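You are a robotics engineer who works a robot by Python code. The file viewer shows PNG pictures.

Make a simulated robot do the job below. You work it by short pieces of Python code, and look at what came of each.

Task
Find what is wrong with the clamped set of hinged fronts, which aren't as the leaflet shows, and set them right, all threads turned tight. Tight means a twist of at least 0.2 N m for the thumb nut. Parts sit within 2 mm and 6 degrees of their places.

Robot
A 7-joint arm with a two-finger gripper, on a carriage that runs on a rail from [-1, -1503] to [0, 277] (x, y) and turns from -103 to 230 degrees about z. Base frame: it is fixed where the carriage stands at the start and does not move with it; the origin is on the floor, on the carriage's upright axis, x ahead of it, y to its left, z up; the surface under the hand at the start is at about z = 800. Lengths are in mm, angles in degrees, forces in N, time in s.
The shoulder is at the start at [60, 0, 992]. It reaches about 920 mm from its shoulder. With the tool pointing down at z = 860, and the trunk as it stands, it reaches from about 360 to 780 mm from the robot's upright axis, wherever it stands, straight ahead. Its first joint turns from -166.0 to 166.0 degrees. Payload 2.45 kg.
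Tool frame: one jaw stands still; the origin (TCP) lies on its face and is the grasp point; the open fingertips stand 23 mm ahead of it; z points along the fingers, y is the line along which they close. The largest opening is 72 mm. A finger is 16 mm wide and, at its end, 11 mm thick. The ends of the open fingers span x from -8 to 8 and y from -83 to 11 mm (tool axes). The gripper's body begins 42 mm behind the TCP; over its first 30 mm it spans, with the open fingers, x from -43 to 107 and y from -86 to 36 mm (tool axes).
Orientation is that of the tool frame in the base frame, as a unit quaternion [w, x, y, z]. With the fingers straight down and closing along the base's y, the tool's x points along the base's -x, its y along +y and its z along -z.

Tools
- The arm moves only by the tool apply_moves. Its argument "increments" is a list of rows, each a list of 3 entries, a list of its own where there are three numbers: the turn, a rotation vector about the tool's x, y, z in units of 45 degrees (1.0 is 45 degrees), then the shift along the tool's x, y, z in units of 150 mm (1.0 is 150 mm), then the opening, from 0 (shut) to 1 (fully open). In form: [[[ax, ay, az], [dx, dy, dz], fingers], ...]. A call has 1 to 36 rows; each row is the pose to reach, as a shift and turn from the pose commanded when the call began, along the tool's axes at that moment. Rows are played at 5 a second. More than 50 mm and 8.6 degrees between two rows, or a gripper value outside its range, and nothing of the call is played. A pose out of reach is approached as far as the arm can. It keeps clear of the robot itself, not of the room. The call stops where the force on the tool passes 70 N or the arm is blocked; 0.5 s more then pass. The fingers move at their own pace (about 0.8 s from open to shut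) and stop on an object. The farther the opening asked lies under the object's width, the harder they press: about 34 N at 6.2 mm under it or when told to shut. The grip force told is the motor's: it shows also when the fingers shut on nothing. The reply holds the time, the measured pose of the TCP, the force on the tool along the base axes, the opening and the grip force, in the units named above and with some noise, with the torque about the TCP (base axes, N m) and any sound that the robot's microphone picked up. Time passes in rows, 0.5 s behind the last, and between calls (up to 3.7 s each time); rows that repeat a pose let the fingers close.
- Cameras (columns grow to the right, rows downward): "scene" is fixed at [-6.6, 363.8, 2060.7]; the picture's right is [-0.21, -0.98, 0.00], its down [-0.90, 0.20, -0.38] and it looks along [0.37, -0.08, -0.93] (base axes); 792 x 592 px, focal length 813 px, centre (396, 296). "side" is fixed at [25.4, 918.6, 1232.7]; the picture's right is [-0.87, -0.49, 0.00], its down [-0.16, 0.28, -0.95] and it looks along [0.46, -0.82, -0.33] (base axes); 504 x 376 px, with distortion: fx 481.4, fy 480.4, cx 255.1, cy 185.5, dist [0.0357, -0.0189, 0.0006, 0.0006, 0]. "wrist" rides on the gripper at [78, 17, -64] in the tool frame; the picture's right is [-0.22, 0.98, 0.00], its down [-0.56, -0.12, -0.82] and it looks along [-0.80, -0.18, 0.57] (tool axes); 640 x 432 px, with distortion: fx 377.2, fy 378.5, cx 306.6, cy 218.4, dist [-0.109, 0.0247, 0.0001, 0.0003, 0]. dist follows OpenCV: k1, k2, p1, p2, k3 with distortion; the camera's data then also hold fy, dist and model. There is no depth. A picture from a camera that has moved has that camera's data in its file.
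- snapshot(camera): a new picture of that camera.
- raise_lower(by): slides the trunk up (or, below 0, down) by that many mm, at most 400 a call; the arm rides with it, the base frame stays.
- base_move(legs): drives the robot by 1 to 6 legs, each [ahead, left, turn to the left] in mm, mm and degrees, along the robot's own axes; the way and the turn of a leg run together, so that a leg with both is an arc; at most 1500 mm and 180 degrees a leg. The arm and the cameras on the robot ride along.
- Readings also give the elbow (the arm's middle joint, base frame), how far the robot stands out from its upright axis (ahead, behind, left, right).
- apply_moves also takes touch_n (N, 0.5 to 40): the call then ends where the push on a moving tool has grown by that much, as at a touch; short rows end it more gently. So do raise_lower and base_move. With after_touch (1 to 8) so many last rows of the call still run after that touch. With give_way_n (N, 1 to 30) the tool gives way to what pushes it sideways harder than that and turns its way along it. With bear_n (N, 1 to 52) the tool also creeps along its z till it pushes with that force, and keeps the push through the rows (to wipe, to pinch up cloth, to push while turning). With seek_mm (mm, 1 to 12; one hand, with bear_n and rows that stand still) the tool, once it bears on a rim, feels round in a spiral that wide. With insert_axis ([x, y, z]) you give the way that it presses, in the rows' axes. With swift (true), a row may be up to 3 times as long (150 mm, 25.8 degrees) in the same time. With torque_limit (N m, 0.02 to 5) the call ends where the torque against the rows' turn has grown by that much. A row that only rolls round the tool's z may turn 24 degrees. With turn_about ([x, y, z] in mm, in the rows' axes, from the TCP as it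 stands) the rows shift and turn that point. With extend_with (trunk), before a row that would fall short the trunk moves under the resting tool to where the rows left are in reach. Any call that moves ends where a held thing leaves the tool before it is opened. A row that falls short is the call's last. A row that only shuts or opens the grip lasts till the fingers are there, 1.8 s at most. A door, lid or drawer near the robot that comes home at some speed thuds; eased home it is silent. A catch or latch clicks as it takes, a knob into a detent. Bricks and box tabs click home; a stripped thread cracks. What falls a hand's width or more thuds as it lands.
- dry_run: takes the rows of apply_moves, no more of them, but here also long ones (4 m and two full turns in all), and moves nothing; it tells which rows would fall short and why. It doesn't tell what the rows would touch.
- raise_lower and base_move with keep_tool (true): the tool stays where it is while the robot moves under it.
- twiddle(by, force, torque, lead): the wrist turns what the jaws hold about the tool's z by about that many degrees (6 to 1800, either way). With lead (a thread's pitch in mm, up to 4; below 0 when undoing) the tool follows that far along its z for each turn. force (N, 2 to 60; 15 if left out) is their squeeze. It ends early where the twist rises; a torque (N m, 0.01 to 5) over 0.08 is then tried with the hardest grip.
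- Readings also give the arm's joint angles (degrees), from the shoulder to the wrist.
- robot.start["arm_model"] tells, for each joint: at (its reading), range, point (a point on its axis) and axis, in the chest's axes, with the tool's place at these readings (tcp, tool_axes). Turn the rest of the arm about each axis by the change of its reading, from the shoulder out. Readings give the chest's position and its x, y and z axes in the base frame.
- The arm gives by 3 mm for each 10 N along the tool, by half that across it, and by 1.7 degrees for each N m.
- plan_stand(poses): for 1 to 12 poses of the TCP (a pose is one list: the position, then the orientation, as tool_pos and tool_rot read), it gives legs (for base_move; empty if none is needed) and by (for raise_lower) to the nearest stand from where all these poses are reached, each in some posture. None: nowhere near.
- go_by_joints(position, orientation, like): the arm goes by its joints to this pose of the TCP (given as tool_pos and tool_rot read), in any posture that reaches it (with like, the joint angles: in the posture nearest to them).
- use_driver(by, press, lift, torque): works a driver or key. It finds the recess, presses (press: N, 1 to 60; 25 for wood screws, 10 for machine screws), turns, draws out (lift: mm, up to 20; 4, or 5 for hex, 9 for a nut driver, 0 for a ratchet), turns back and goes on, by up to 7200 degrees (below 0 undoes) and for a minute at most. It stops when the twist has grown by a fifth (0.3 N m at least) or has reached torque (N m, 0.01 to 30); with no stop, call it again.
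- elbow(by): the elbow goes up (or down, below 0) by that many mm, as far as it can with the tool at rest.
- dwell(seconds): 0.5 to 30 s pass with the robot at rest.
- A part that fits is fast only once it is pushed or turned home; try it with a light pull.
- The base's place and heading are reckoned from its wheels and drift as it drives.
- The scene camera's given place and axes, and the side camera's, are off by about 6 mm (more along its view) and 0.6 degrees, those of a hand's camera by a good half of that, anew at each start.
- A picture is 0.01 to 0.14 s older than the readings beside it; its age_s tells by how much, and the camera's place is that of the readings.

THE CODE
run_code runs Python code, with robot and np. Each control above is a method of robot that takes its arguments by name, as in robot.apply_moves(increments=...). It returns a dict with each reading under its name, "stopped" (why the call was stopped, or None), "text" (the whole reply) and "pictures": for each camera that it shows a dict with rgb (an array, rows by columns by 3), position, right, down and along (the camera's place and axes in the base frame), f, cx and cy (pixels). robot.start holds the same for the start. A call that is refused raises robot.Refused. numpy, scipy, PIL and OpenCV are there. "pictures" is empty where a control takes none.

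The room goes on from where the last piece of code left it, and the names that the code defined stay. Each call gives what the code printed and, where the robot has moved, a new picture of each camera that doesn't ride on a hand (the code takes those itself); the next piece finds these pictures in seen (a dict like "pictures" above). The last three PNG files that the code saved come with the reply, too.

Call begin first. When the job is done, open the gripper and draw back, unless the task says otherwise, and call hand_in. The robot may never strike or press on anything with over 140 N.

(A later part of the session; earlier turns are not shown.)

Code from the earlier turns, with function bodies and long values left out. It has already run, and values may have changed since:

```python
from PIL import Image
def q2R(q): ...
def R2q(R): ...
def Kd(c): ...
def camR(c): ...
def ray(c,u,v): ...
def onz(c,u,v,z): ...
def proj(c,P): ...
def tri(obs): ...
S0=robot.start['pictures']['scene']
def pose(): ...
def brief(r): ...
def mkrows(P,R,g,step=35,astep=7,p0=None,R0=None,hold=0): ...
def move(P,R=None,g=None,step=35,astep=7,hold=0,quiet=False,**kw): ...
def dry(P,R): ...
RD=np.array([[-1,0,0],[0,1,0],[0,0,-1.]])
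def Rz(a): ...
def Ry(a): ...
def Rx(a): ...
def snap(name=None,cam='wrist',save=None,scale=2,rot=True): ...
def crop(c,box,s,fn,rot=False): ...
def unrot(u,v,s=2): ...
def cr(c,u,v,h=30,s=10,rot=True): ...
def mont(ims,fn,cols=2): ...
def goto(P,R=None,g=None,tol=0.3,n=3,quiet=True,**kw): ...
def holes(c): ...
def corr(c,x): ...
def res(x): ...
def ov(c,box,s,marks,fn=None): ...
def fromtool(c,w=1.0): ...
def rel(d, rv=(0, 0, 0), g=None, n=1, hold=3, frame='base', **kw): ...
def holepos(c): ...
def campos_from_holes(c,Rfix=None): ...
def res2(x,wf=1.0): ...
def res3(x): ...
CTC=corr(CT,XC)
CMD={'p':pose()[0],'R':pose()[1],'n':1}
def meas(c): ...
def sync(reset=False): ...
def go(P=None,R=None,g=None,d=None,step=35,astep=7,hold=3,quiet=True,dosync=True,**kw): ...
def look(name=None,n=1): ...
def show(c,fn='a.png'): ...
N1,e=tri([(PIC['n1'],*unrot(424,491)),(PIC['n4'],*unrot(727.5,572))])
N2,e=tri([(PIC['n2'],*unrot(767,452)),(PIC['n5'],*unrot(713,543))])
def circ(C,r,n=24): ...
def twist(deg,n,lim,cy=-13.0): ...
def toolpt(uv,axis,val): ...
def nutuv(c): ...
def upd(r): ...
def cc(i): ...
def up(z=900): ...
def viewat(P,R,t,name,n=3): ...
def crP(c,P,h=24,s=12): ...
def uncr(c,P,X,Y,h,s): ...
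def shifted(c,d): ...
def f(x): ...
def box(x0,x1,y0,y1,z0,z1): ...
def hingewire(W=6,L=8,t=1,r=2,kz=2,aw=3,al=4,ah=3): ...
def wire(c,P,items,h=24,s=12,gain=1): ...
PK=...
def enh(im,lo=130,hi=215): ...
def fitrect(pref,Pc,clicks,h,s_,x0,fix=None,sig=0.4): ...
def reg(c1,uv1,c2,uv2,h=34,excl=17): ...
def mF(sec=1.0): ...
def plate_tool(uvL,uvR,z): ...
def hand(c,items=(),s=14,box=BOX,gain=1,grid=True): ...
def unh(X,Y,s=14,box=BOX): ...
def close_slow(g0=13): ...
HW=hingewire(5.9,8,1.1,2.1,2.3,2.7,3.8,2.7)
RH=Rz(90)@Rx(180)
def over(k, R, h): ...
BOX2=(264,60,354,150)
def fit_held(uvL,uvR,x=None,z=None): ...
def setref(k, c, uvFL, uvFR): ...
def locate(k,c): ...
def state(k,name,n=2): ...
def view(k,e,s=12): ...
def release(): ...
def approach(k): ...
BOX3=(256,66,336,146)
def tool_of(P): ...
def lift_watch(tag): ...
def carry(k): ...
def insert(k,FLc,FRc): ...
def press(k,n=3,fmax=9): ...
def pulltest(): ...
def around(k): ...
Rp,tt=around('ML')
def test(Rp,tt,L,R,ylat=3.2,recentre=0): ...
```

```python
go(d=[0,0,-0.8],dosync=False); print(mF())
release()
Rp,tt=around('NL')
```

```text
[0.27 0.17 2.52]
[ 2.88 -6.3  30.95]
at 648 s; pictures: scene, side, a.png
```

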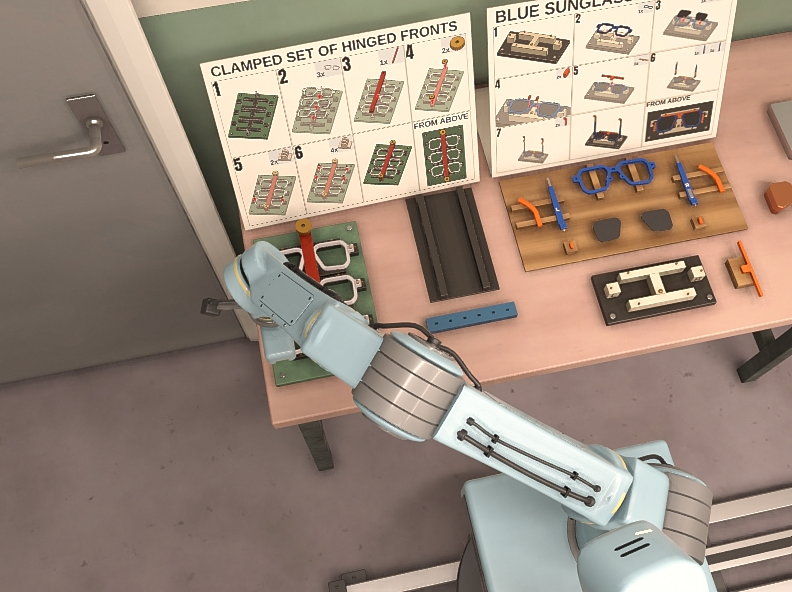

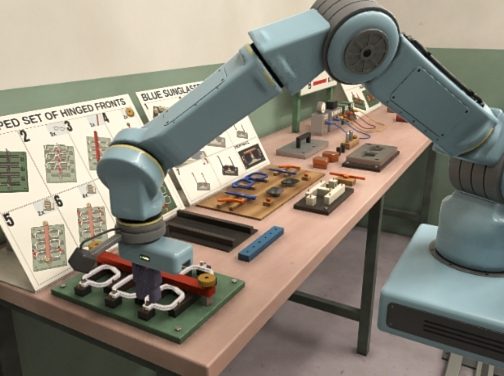

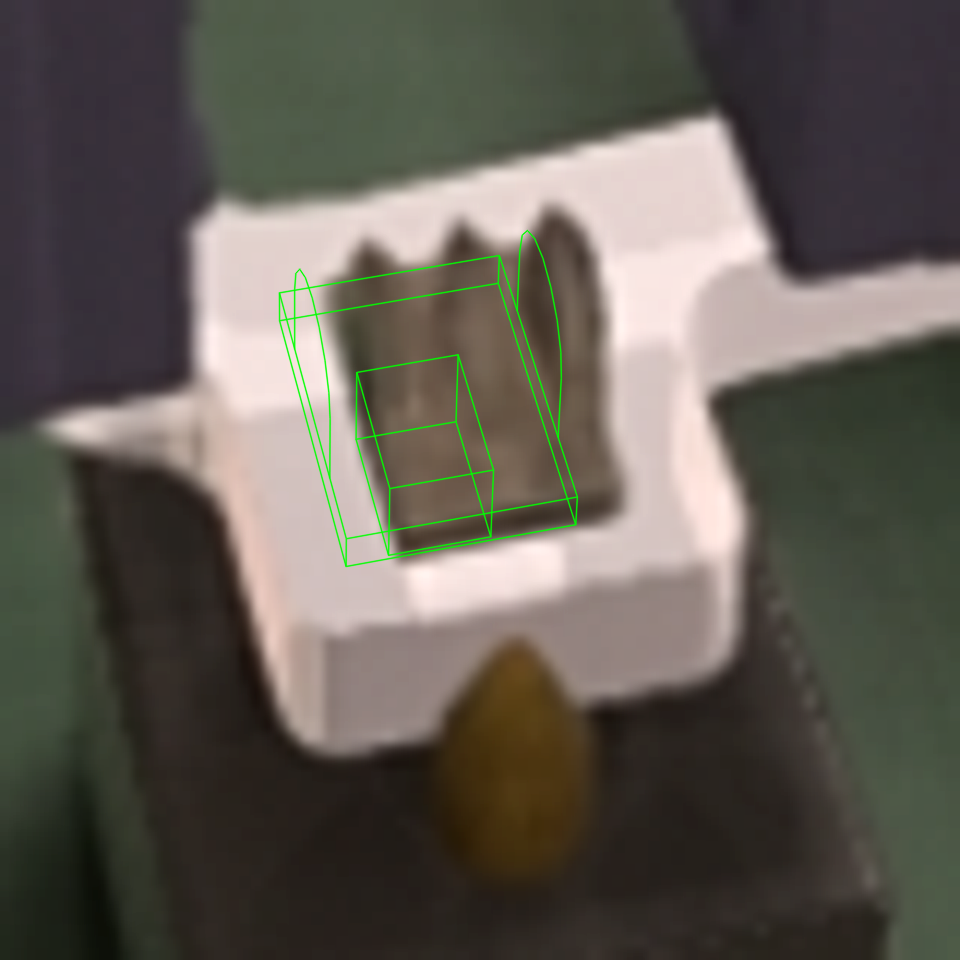

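```python
test(Rp,tt,(393,535),(621,490),ylat=3.3)
```

```text
[ 2.97 -7.44 30.95] 5.868064338178684 -1.0451797303479136
beside [-0.09  0.19 -0.2 ]
t 655.3 pos [467.9, 446.0, 856.3] rot [0.001, 0.707, 0.707, 0.0] F [-0.1, -0.7, 0.5] T [0.01, -0.03, 0.0] gap 5.8 gf 32.8 stop None
shut [-0.18  0.28  0.34]
down [0.23 0.04 2.6 ]
down [-0.12 -0.18  4.51]
up [ 1.04 -0.03  2.71]
up [0.62 0.09 2.85]
up [-0.02  0.06 -0.1 ]
up [-0.3  -0.16 -2.27]
back [0.4  0.29 2.39]
at 670 s; pictures: scene, side, b.png
```

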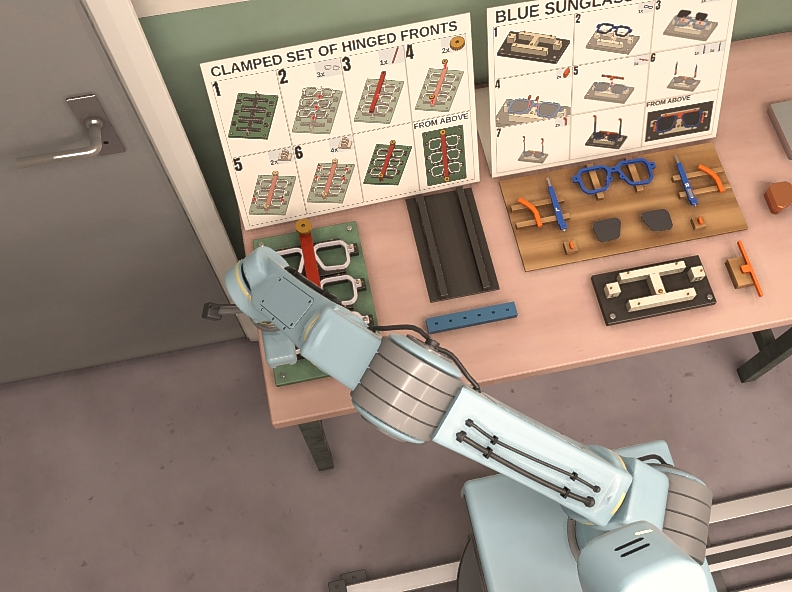

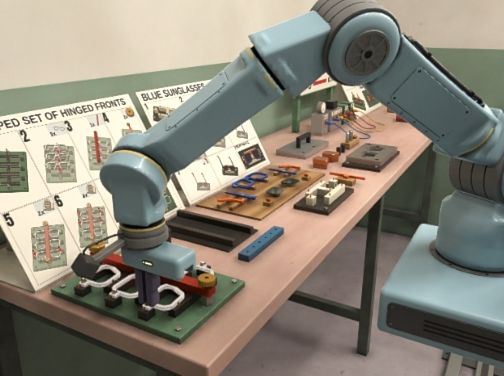

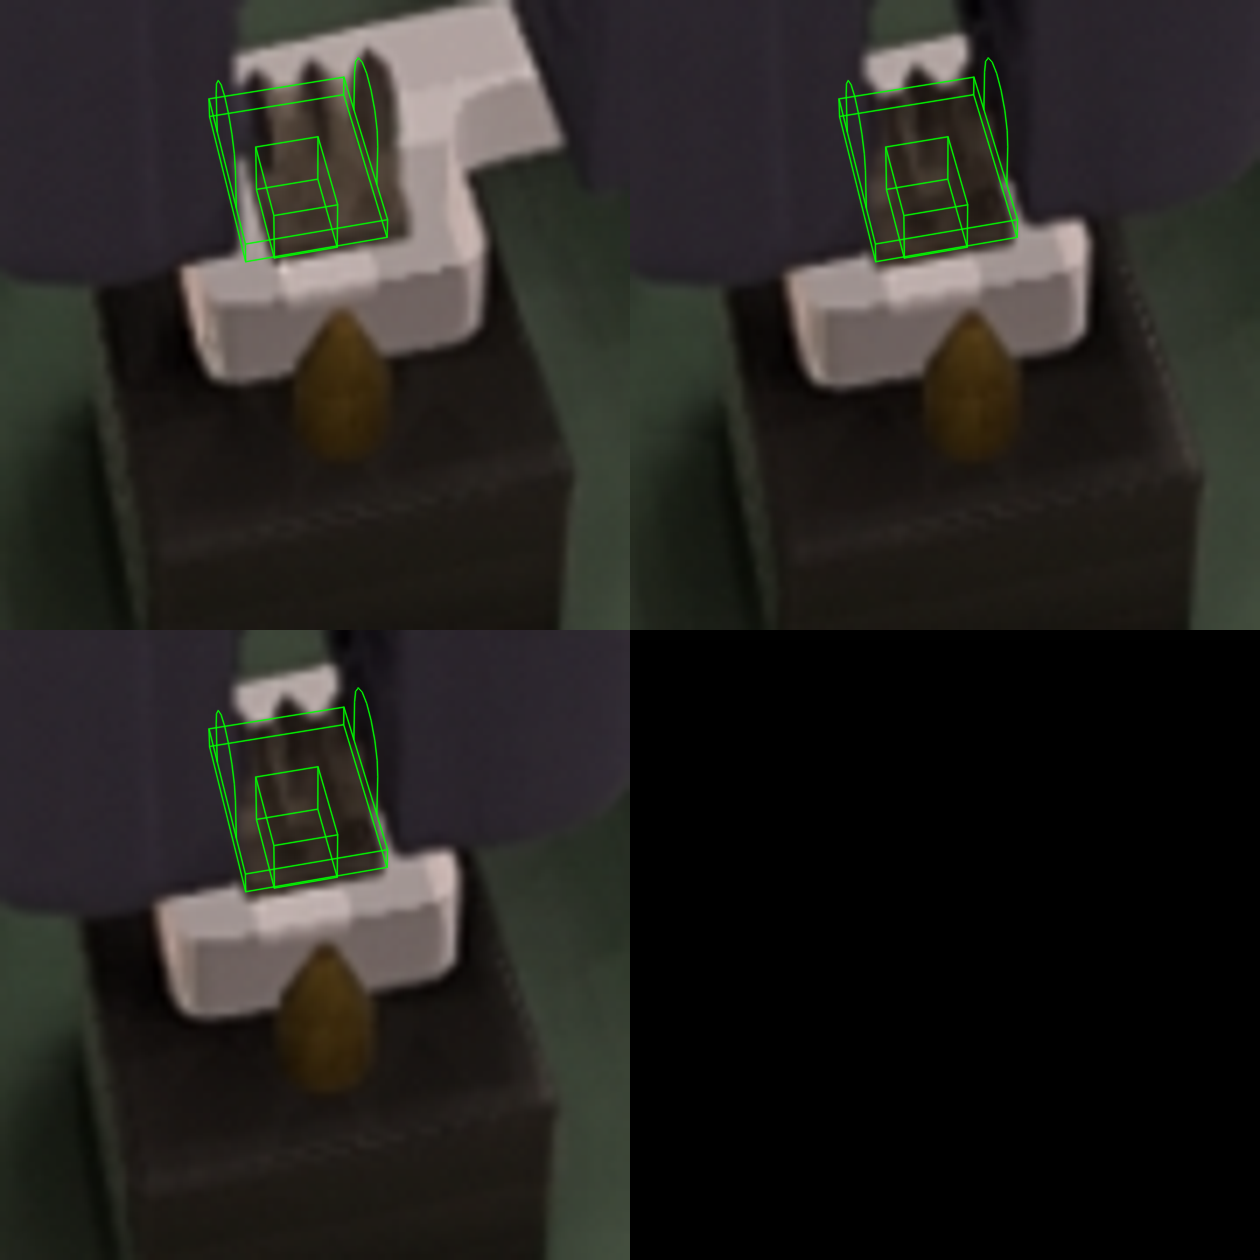

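```python
release(); go(g=0.4)
ims=[]
for k in ('NL','ML','FL'):
    c=viewat(PK[k],Rz(-90)@RD,(12,-10,42),k+'f'); ims.append(crP(c,PK[k]+[0,1,0],31,7))
up(905); go([590,330,905],Rz(20)@RD,hold=0)
for k in ('FR','MR','NR'):
    c=viewat(PK[k],Rz(90)@RD,(12,-10,42),k+'f'); ims.append(crP(c,PK[k]+[0,-1,0],31,7))
mont(ims,'a.png',3)
up(950)
go([560,320,1000],Rz(12.6)@Ry(-8)@RD,g=0.0,hold=0)
go([680,330,1060],Rz(12.6)@Ry(-8)@RD,hold=4); show(look('leaf4',2),'b.png')
```

```text
at 694 s; pictures: scene, side, a.png, b.png
```

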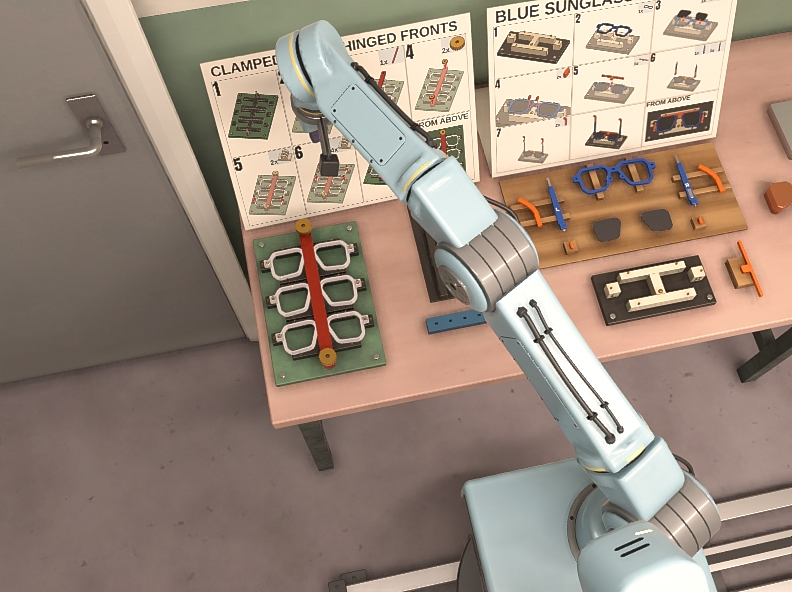

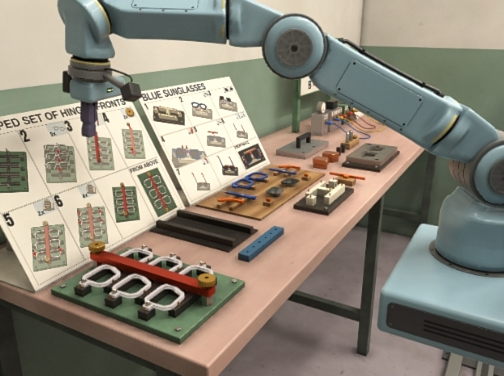

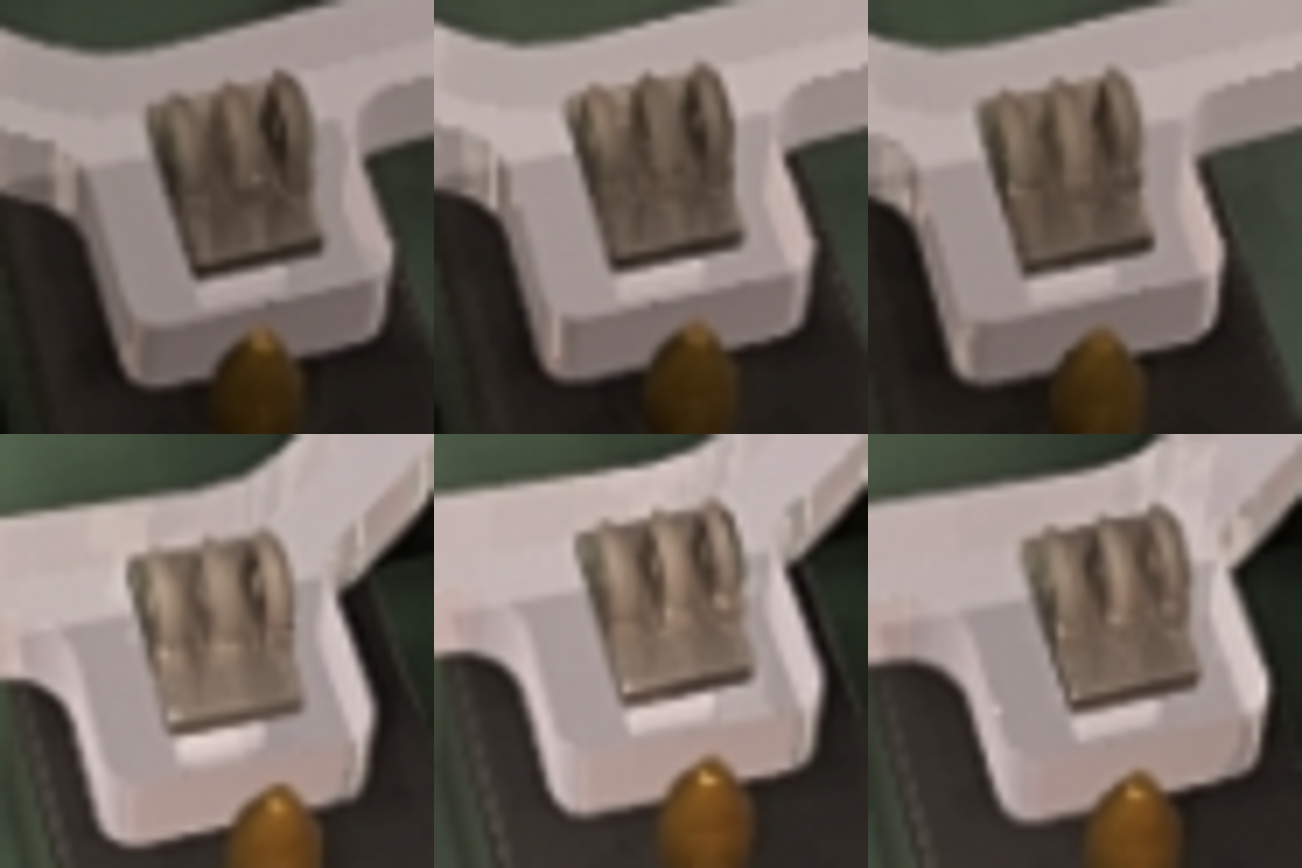

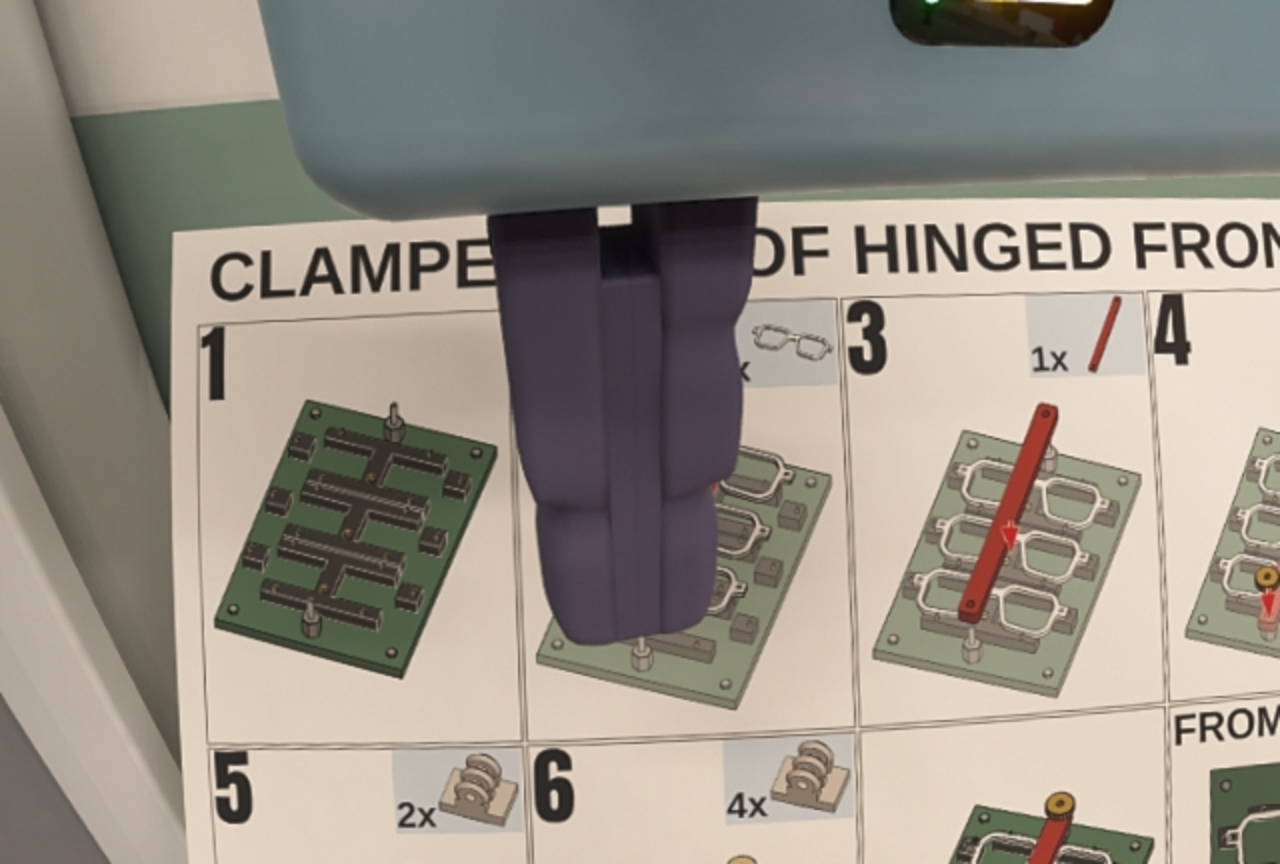

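```python
go([560,340,980],RD,g=0.5,hold=0)
ims=[]
for N,yaw in ((N2,-22),(N1,5.5)):
    Rn=Rz(yaw)@RD
    go(N+Rn@[0,16.5,0]+[0,0,50],Rn,g=0.5)
    go(N+Rn@[0,16.5,0]+[0,0,14],Rn,step=10,touch_n=5)
    c=look(); t=toolpt(nutuv(c),2,14); print(t)
    if abs(t[0])>3 or abs(t[1]+16.5)>2.5: print('unexpected'); show(c); break
    go(d=Rn@[t[0]-0.3,t[1]+13.0,0])
    go(g=0.0,hold=5,dosync=False,quiet=False); ims.append(cr(snap(),278,145,h=55,s=4))
    for j in range(3):
        r=twist(5,7,0.25,-12.3)
        if r['stopped']: break
    ims.append(cr(snap(),278,145,h=55,s=4))
    sync(True); go(g=0.52,hold=4)
    go(d=CMD['R']@np.array([0,3,0])); go(d=[0,0,45],quiet=False)
mont(ims,'a.png')
```

```text
[ -0.48 -16.69  14.  ]
t 701.4 pos [644.1, 390.4, 871.1] rot [-0.001, 0.191, 0.982, 0.0] F [-1.5, -1.5, 0.1] T [0.01, -0.03, 0.05] gap 24.6 gf 33.9 stop None
EXTRA {'stopped in row 3': 'the torque grew by the amount asked; the commanded pose is now the measured one'}
t 702.4 pos [644.1, 390.3, 871.1] rot [-0.001, 0.192, 0.981, 0.0] F [-0.7, -0.2, -0.1] T [0.06, -0.04, 0.04] gap 24.6 gf 34.0 stop stopped in row 3: the torque grew by the amount asked; the commanded pose is now the measured one
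torque about nut [-0.    0.06  0.03  0.06] yaw [  0.     0.12 -22.15] F [-0.3, -0.01, 0.03]
t 707.8 pos [643.9, 394.0, 916.1] rot [0.0, 0.192, 0.981, 0.001] F [0.3, -0.7, 0.0] T [0.03, 0.02, -0.02] gap 37.8 gf 0.1 stop None
[  0.72 -16.31  14.  ]
t 714.8 pos [405.6, 390.8, 871.0] rot [0.0, -0.045, 0.999, 0.0] F [0.7, -2.3, 0.1] T [-0.03, 0.0, 0.0] gap 24.0 gf 33.6 stop None
EXTRA {'stopped in row 3': 'the torque grew by the amount asked; the commanded pose is now the measured one'}
t 715.8 pos [405.7, 390.8, 871.0] rot [0.0, -0.043, 0.999, 0.0] F [0.2, -1.4, -0.1] T [0.01, 0.0, -0.04] gap 24.0 gf 33.7 stop stopped in row 3: the torque grew by the amount asked; the commanded pose is now the measured one
torque about nut [-0.01  0.01 -0.06 -0.08] yaw [0.   0.   4.93] F [0.13, -0.34, 0.25]
t 721.6 pos [404.9, 394.4, 917.8] rot [0.0, -0.043, 0.999, 0.0] F [-0.1, -0.1, 0.1] T [0.01, -0.01, 0.04] gap 38.1 gf 0.0 stop None
at 722 s; pictures: scene, side, a.png
```

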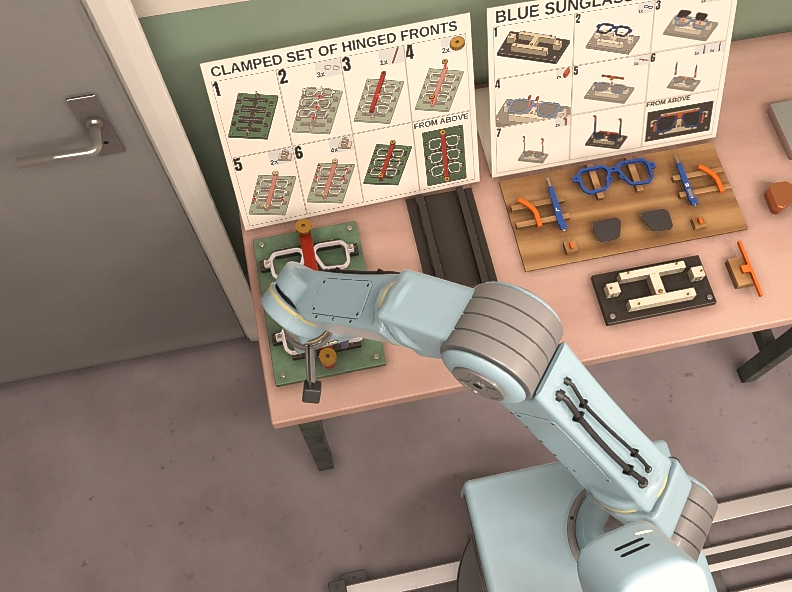

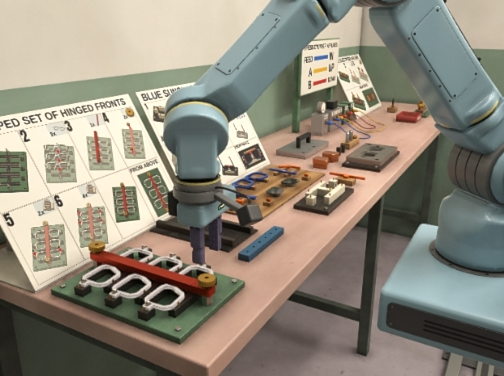

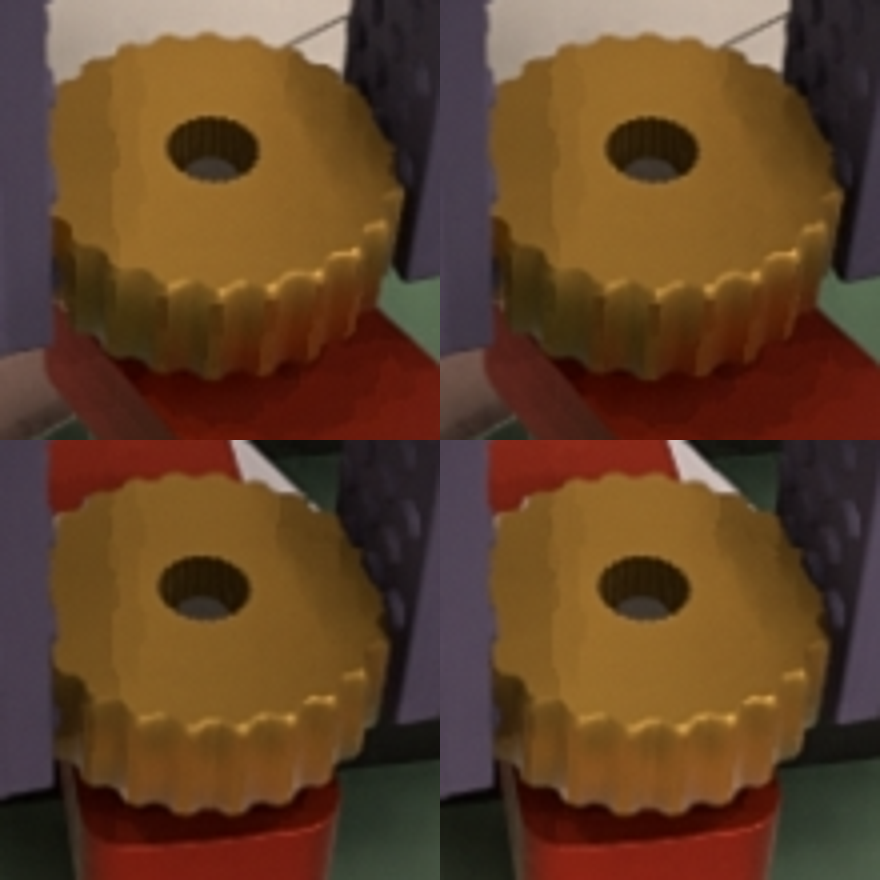

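```python
go([400,383,950],Rz(12.6)@RD,g=1.0,hold=4); show(look('end',2),'a.png')
go([356,217,1122],RD,g=1.0,hold=3,quiet=False)
s=robot.snapshot(camera='scene')['pictures']['scene']
mont([Image.fromarray(x['rgb']).crop((230,130,792,420)).resize((1124,580),Image.LANCZOS) for x in (S0,s)],'b.png',1)
```

```text
t 725.0 pos [356.5, 217.0, 1121.0] rot [0.0, -0.002, 1.0, 0.0] F [-1.0, -0.3, 0.0] T [0.0, -0.03, 0.03] gap 71.9 gf 0.1 stop None
at 725 s; pictures: scene, side, a.png, b.png
```

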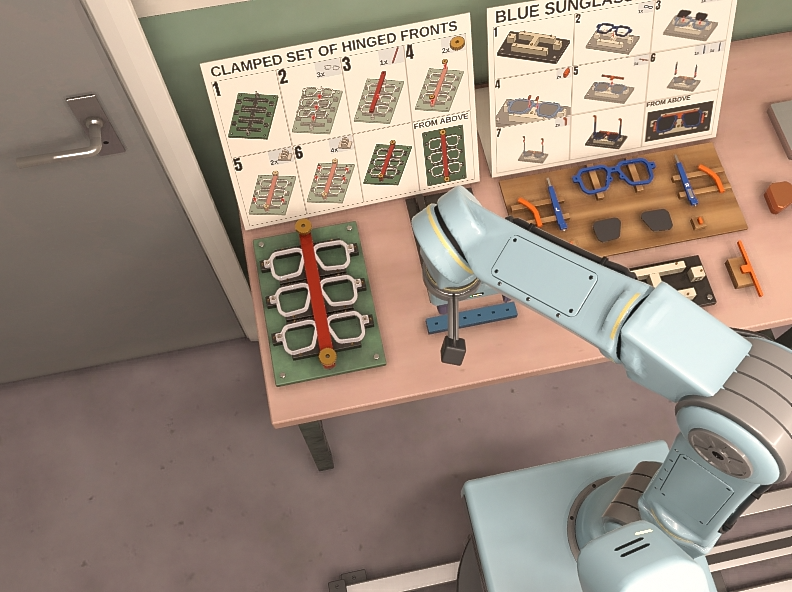

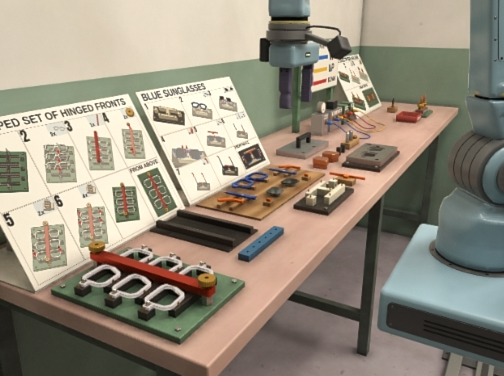

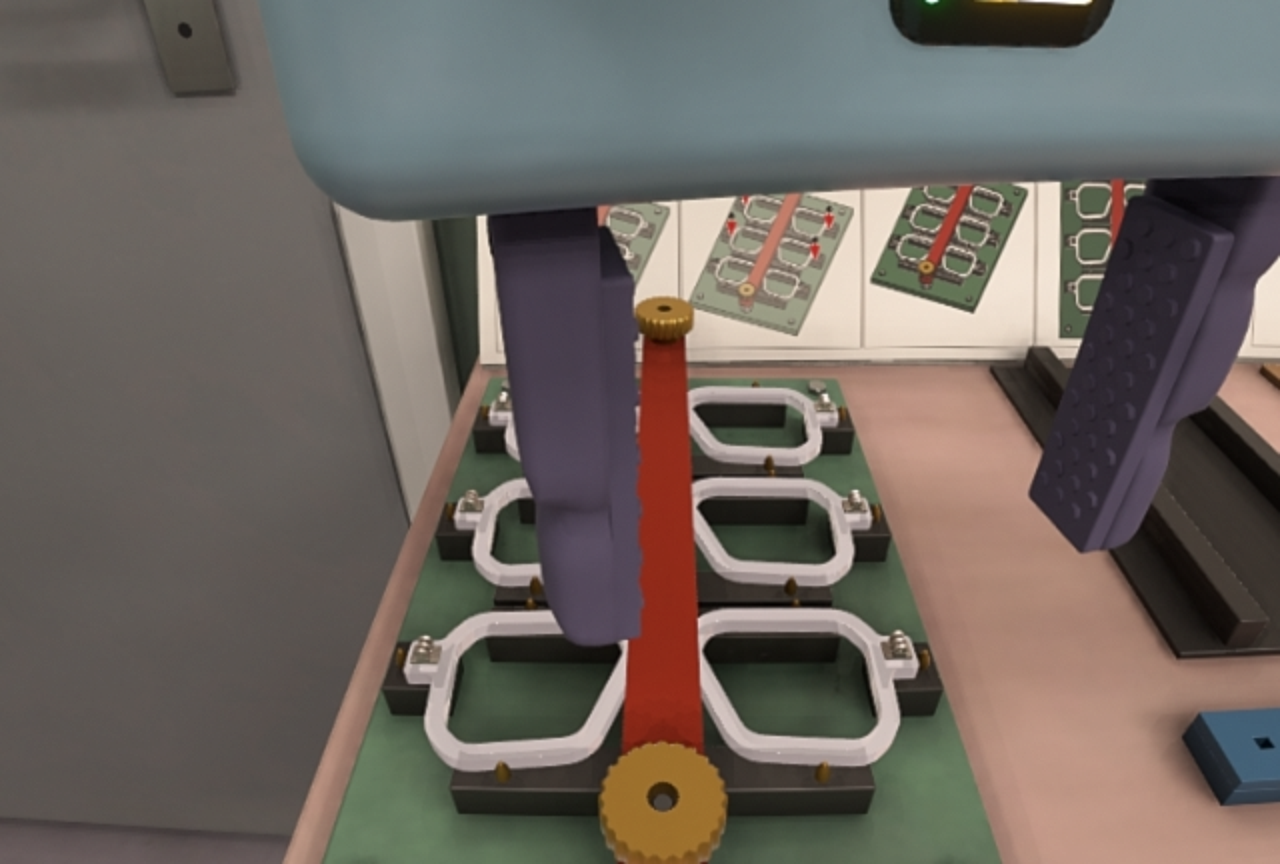

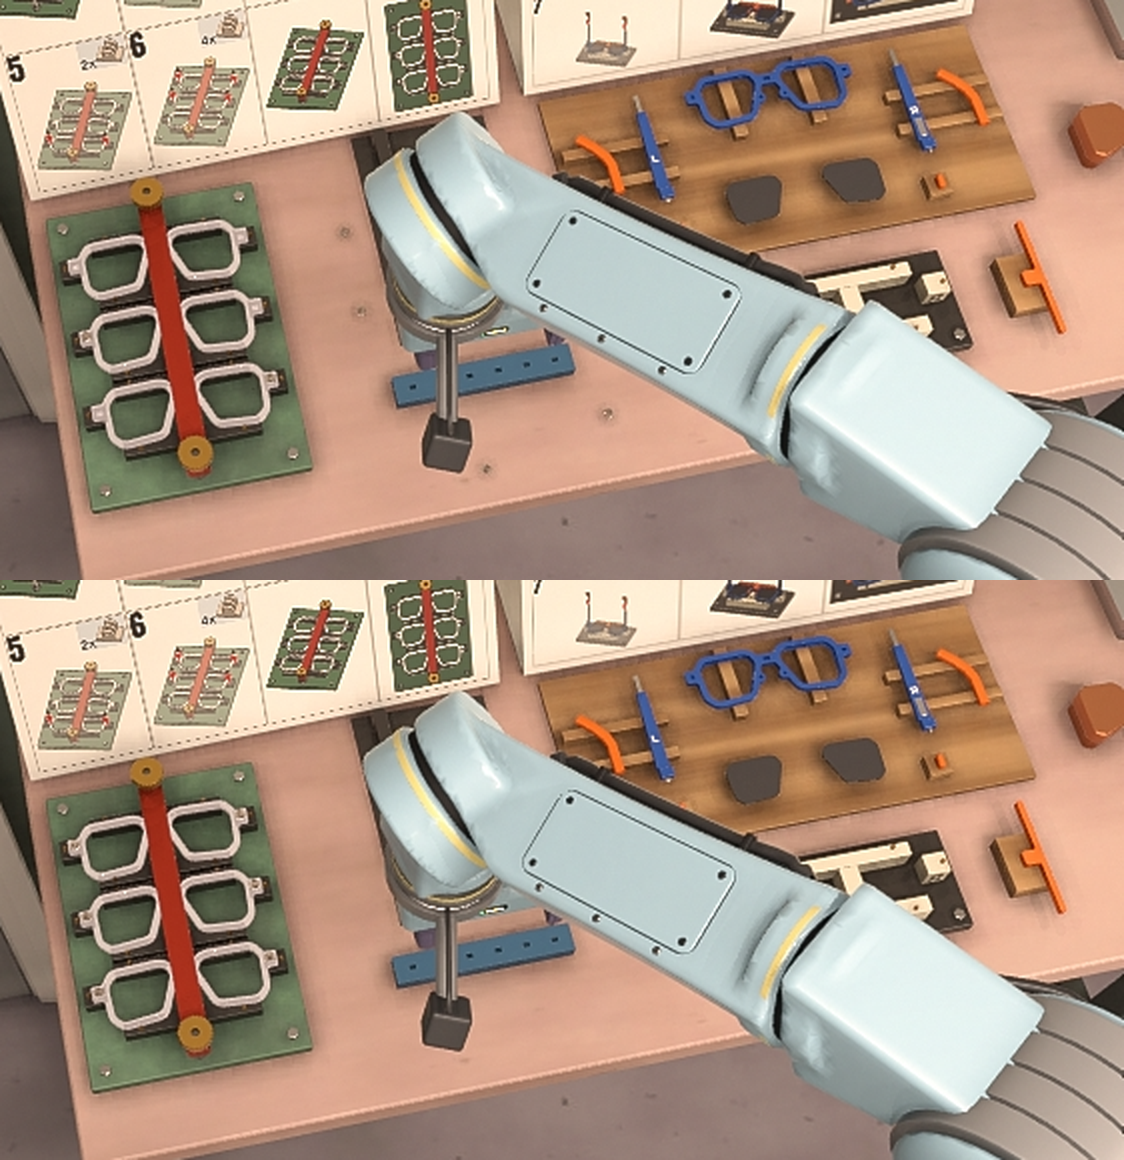

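Request:
hand_in()

```text
Handed in.
```

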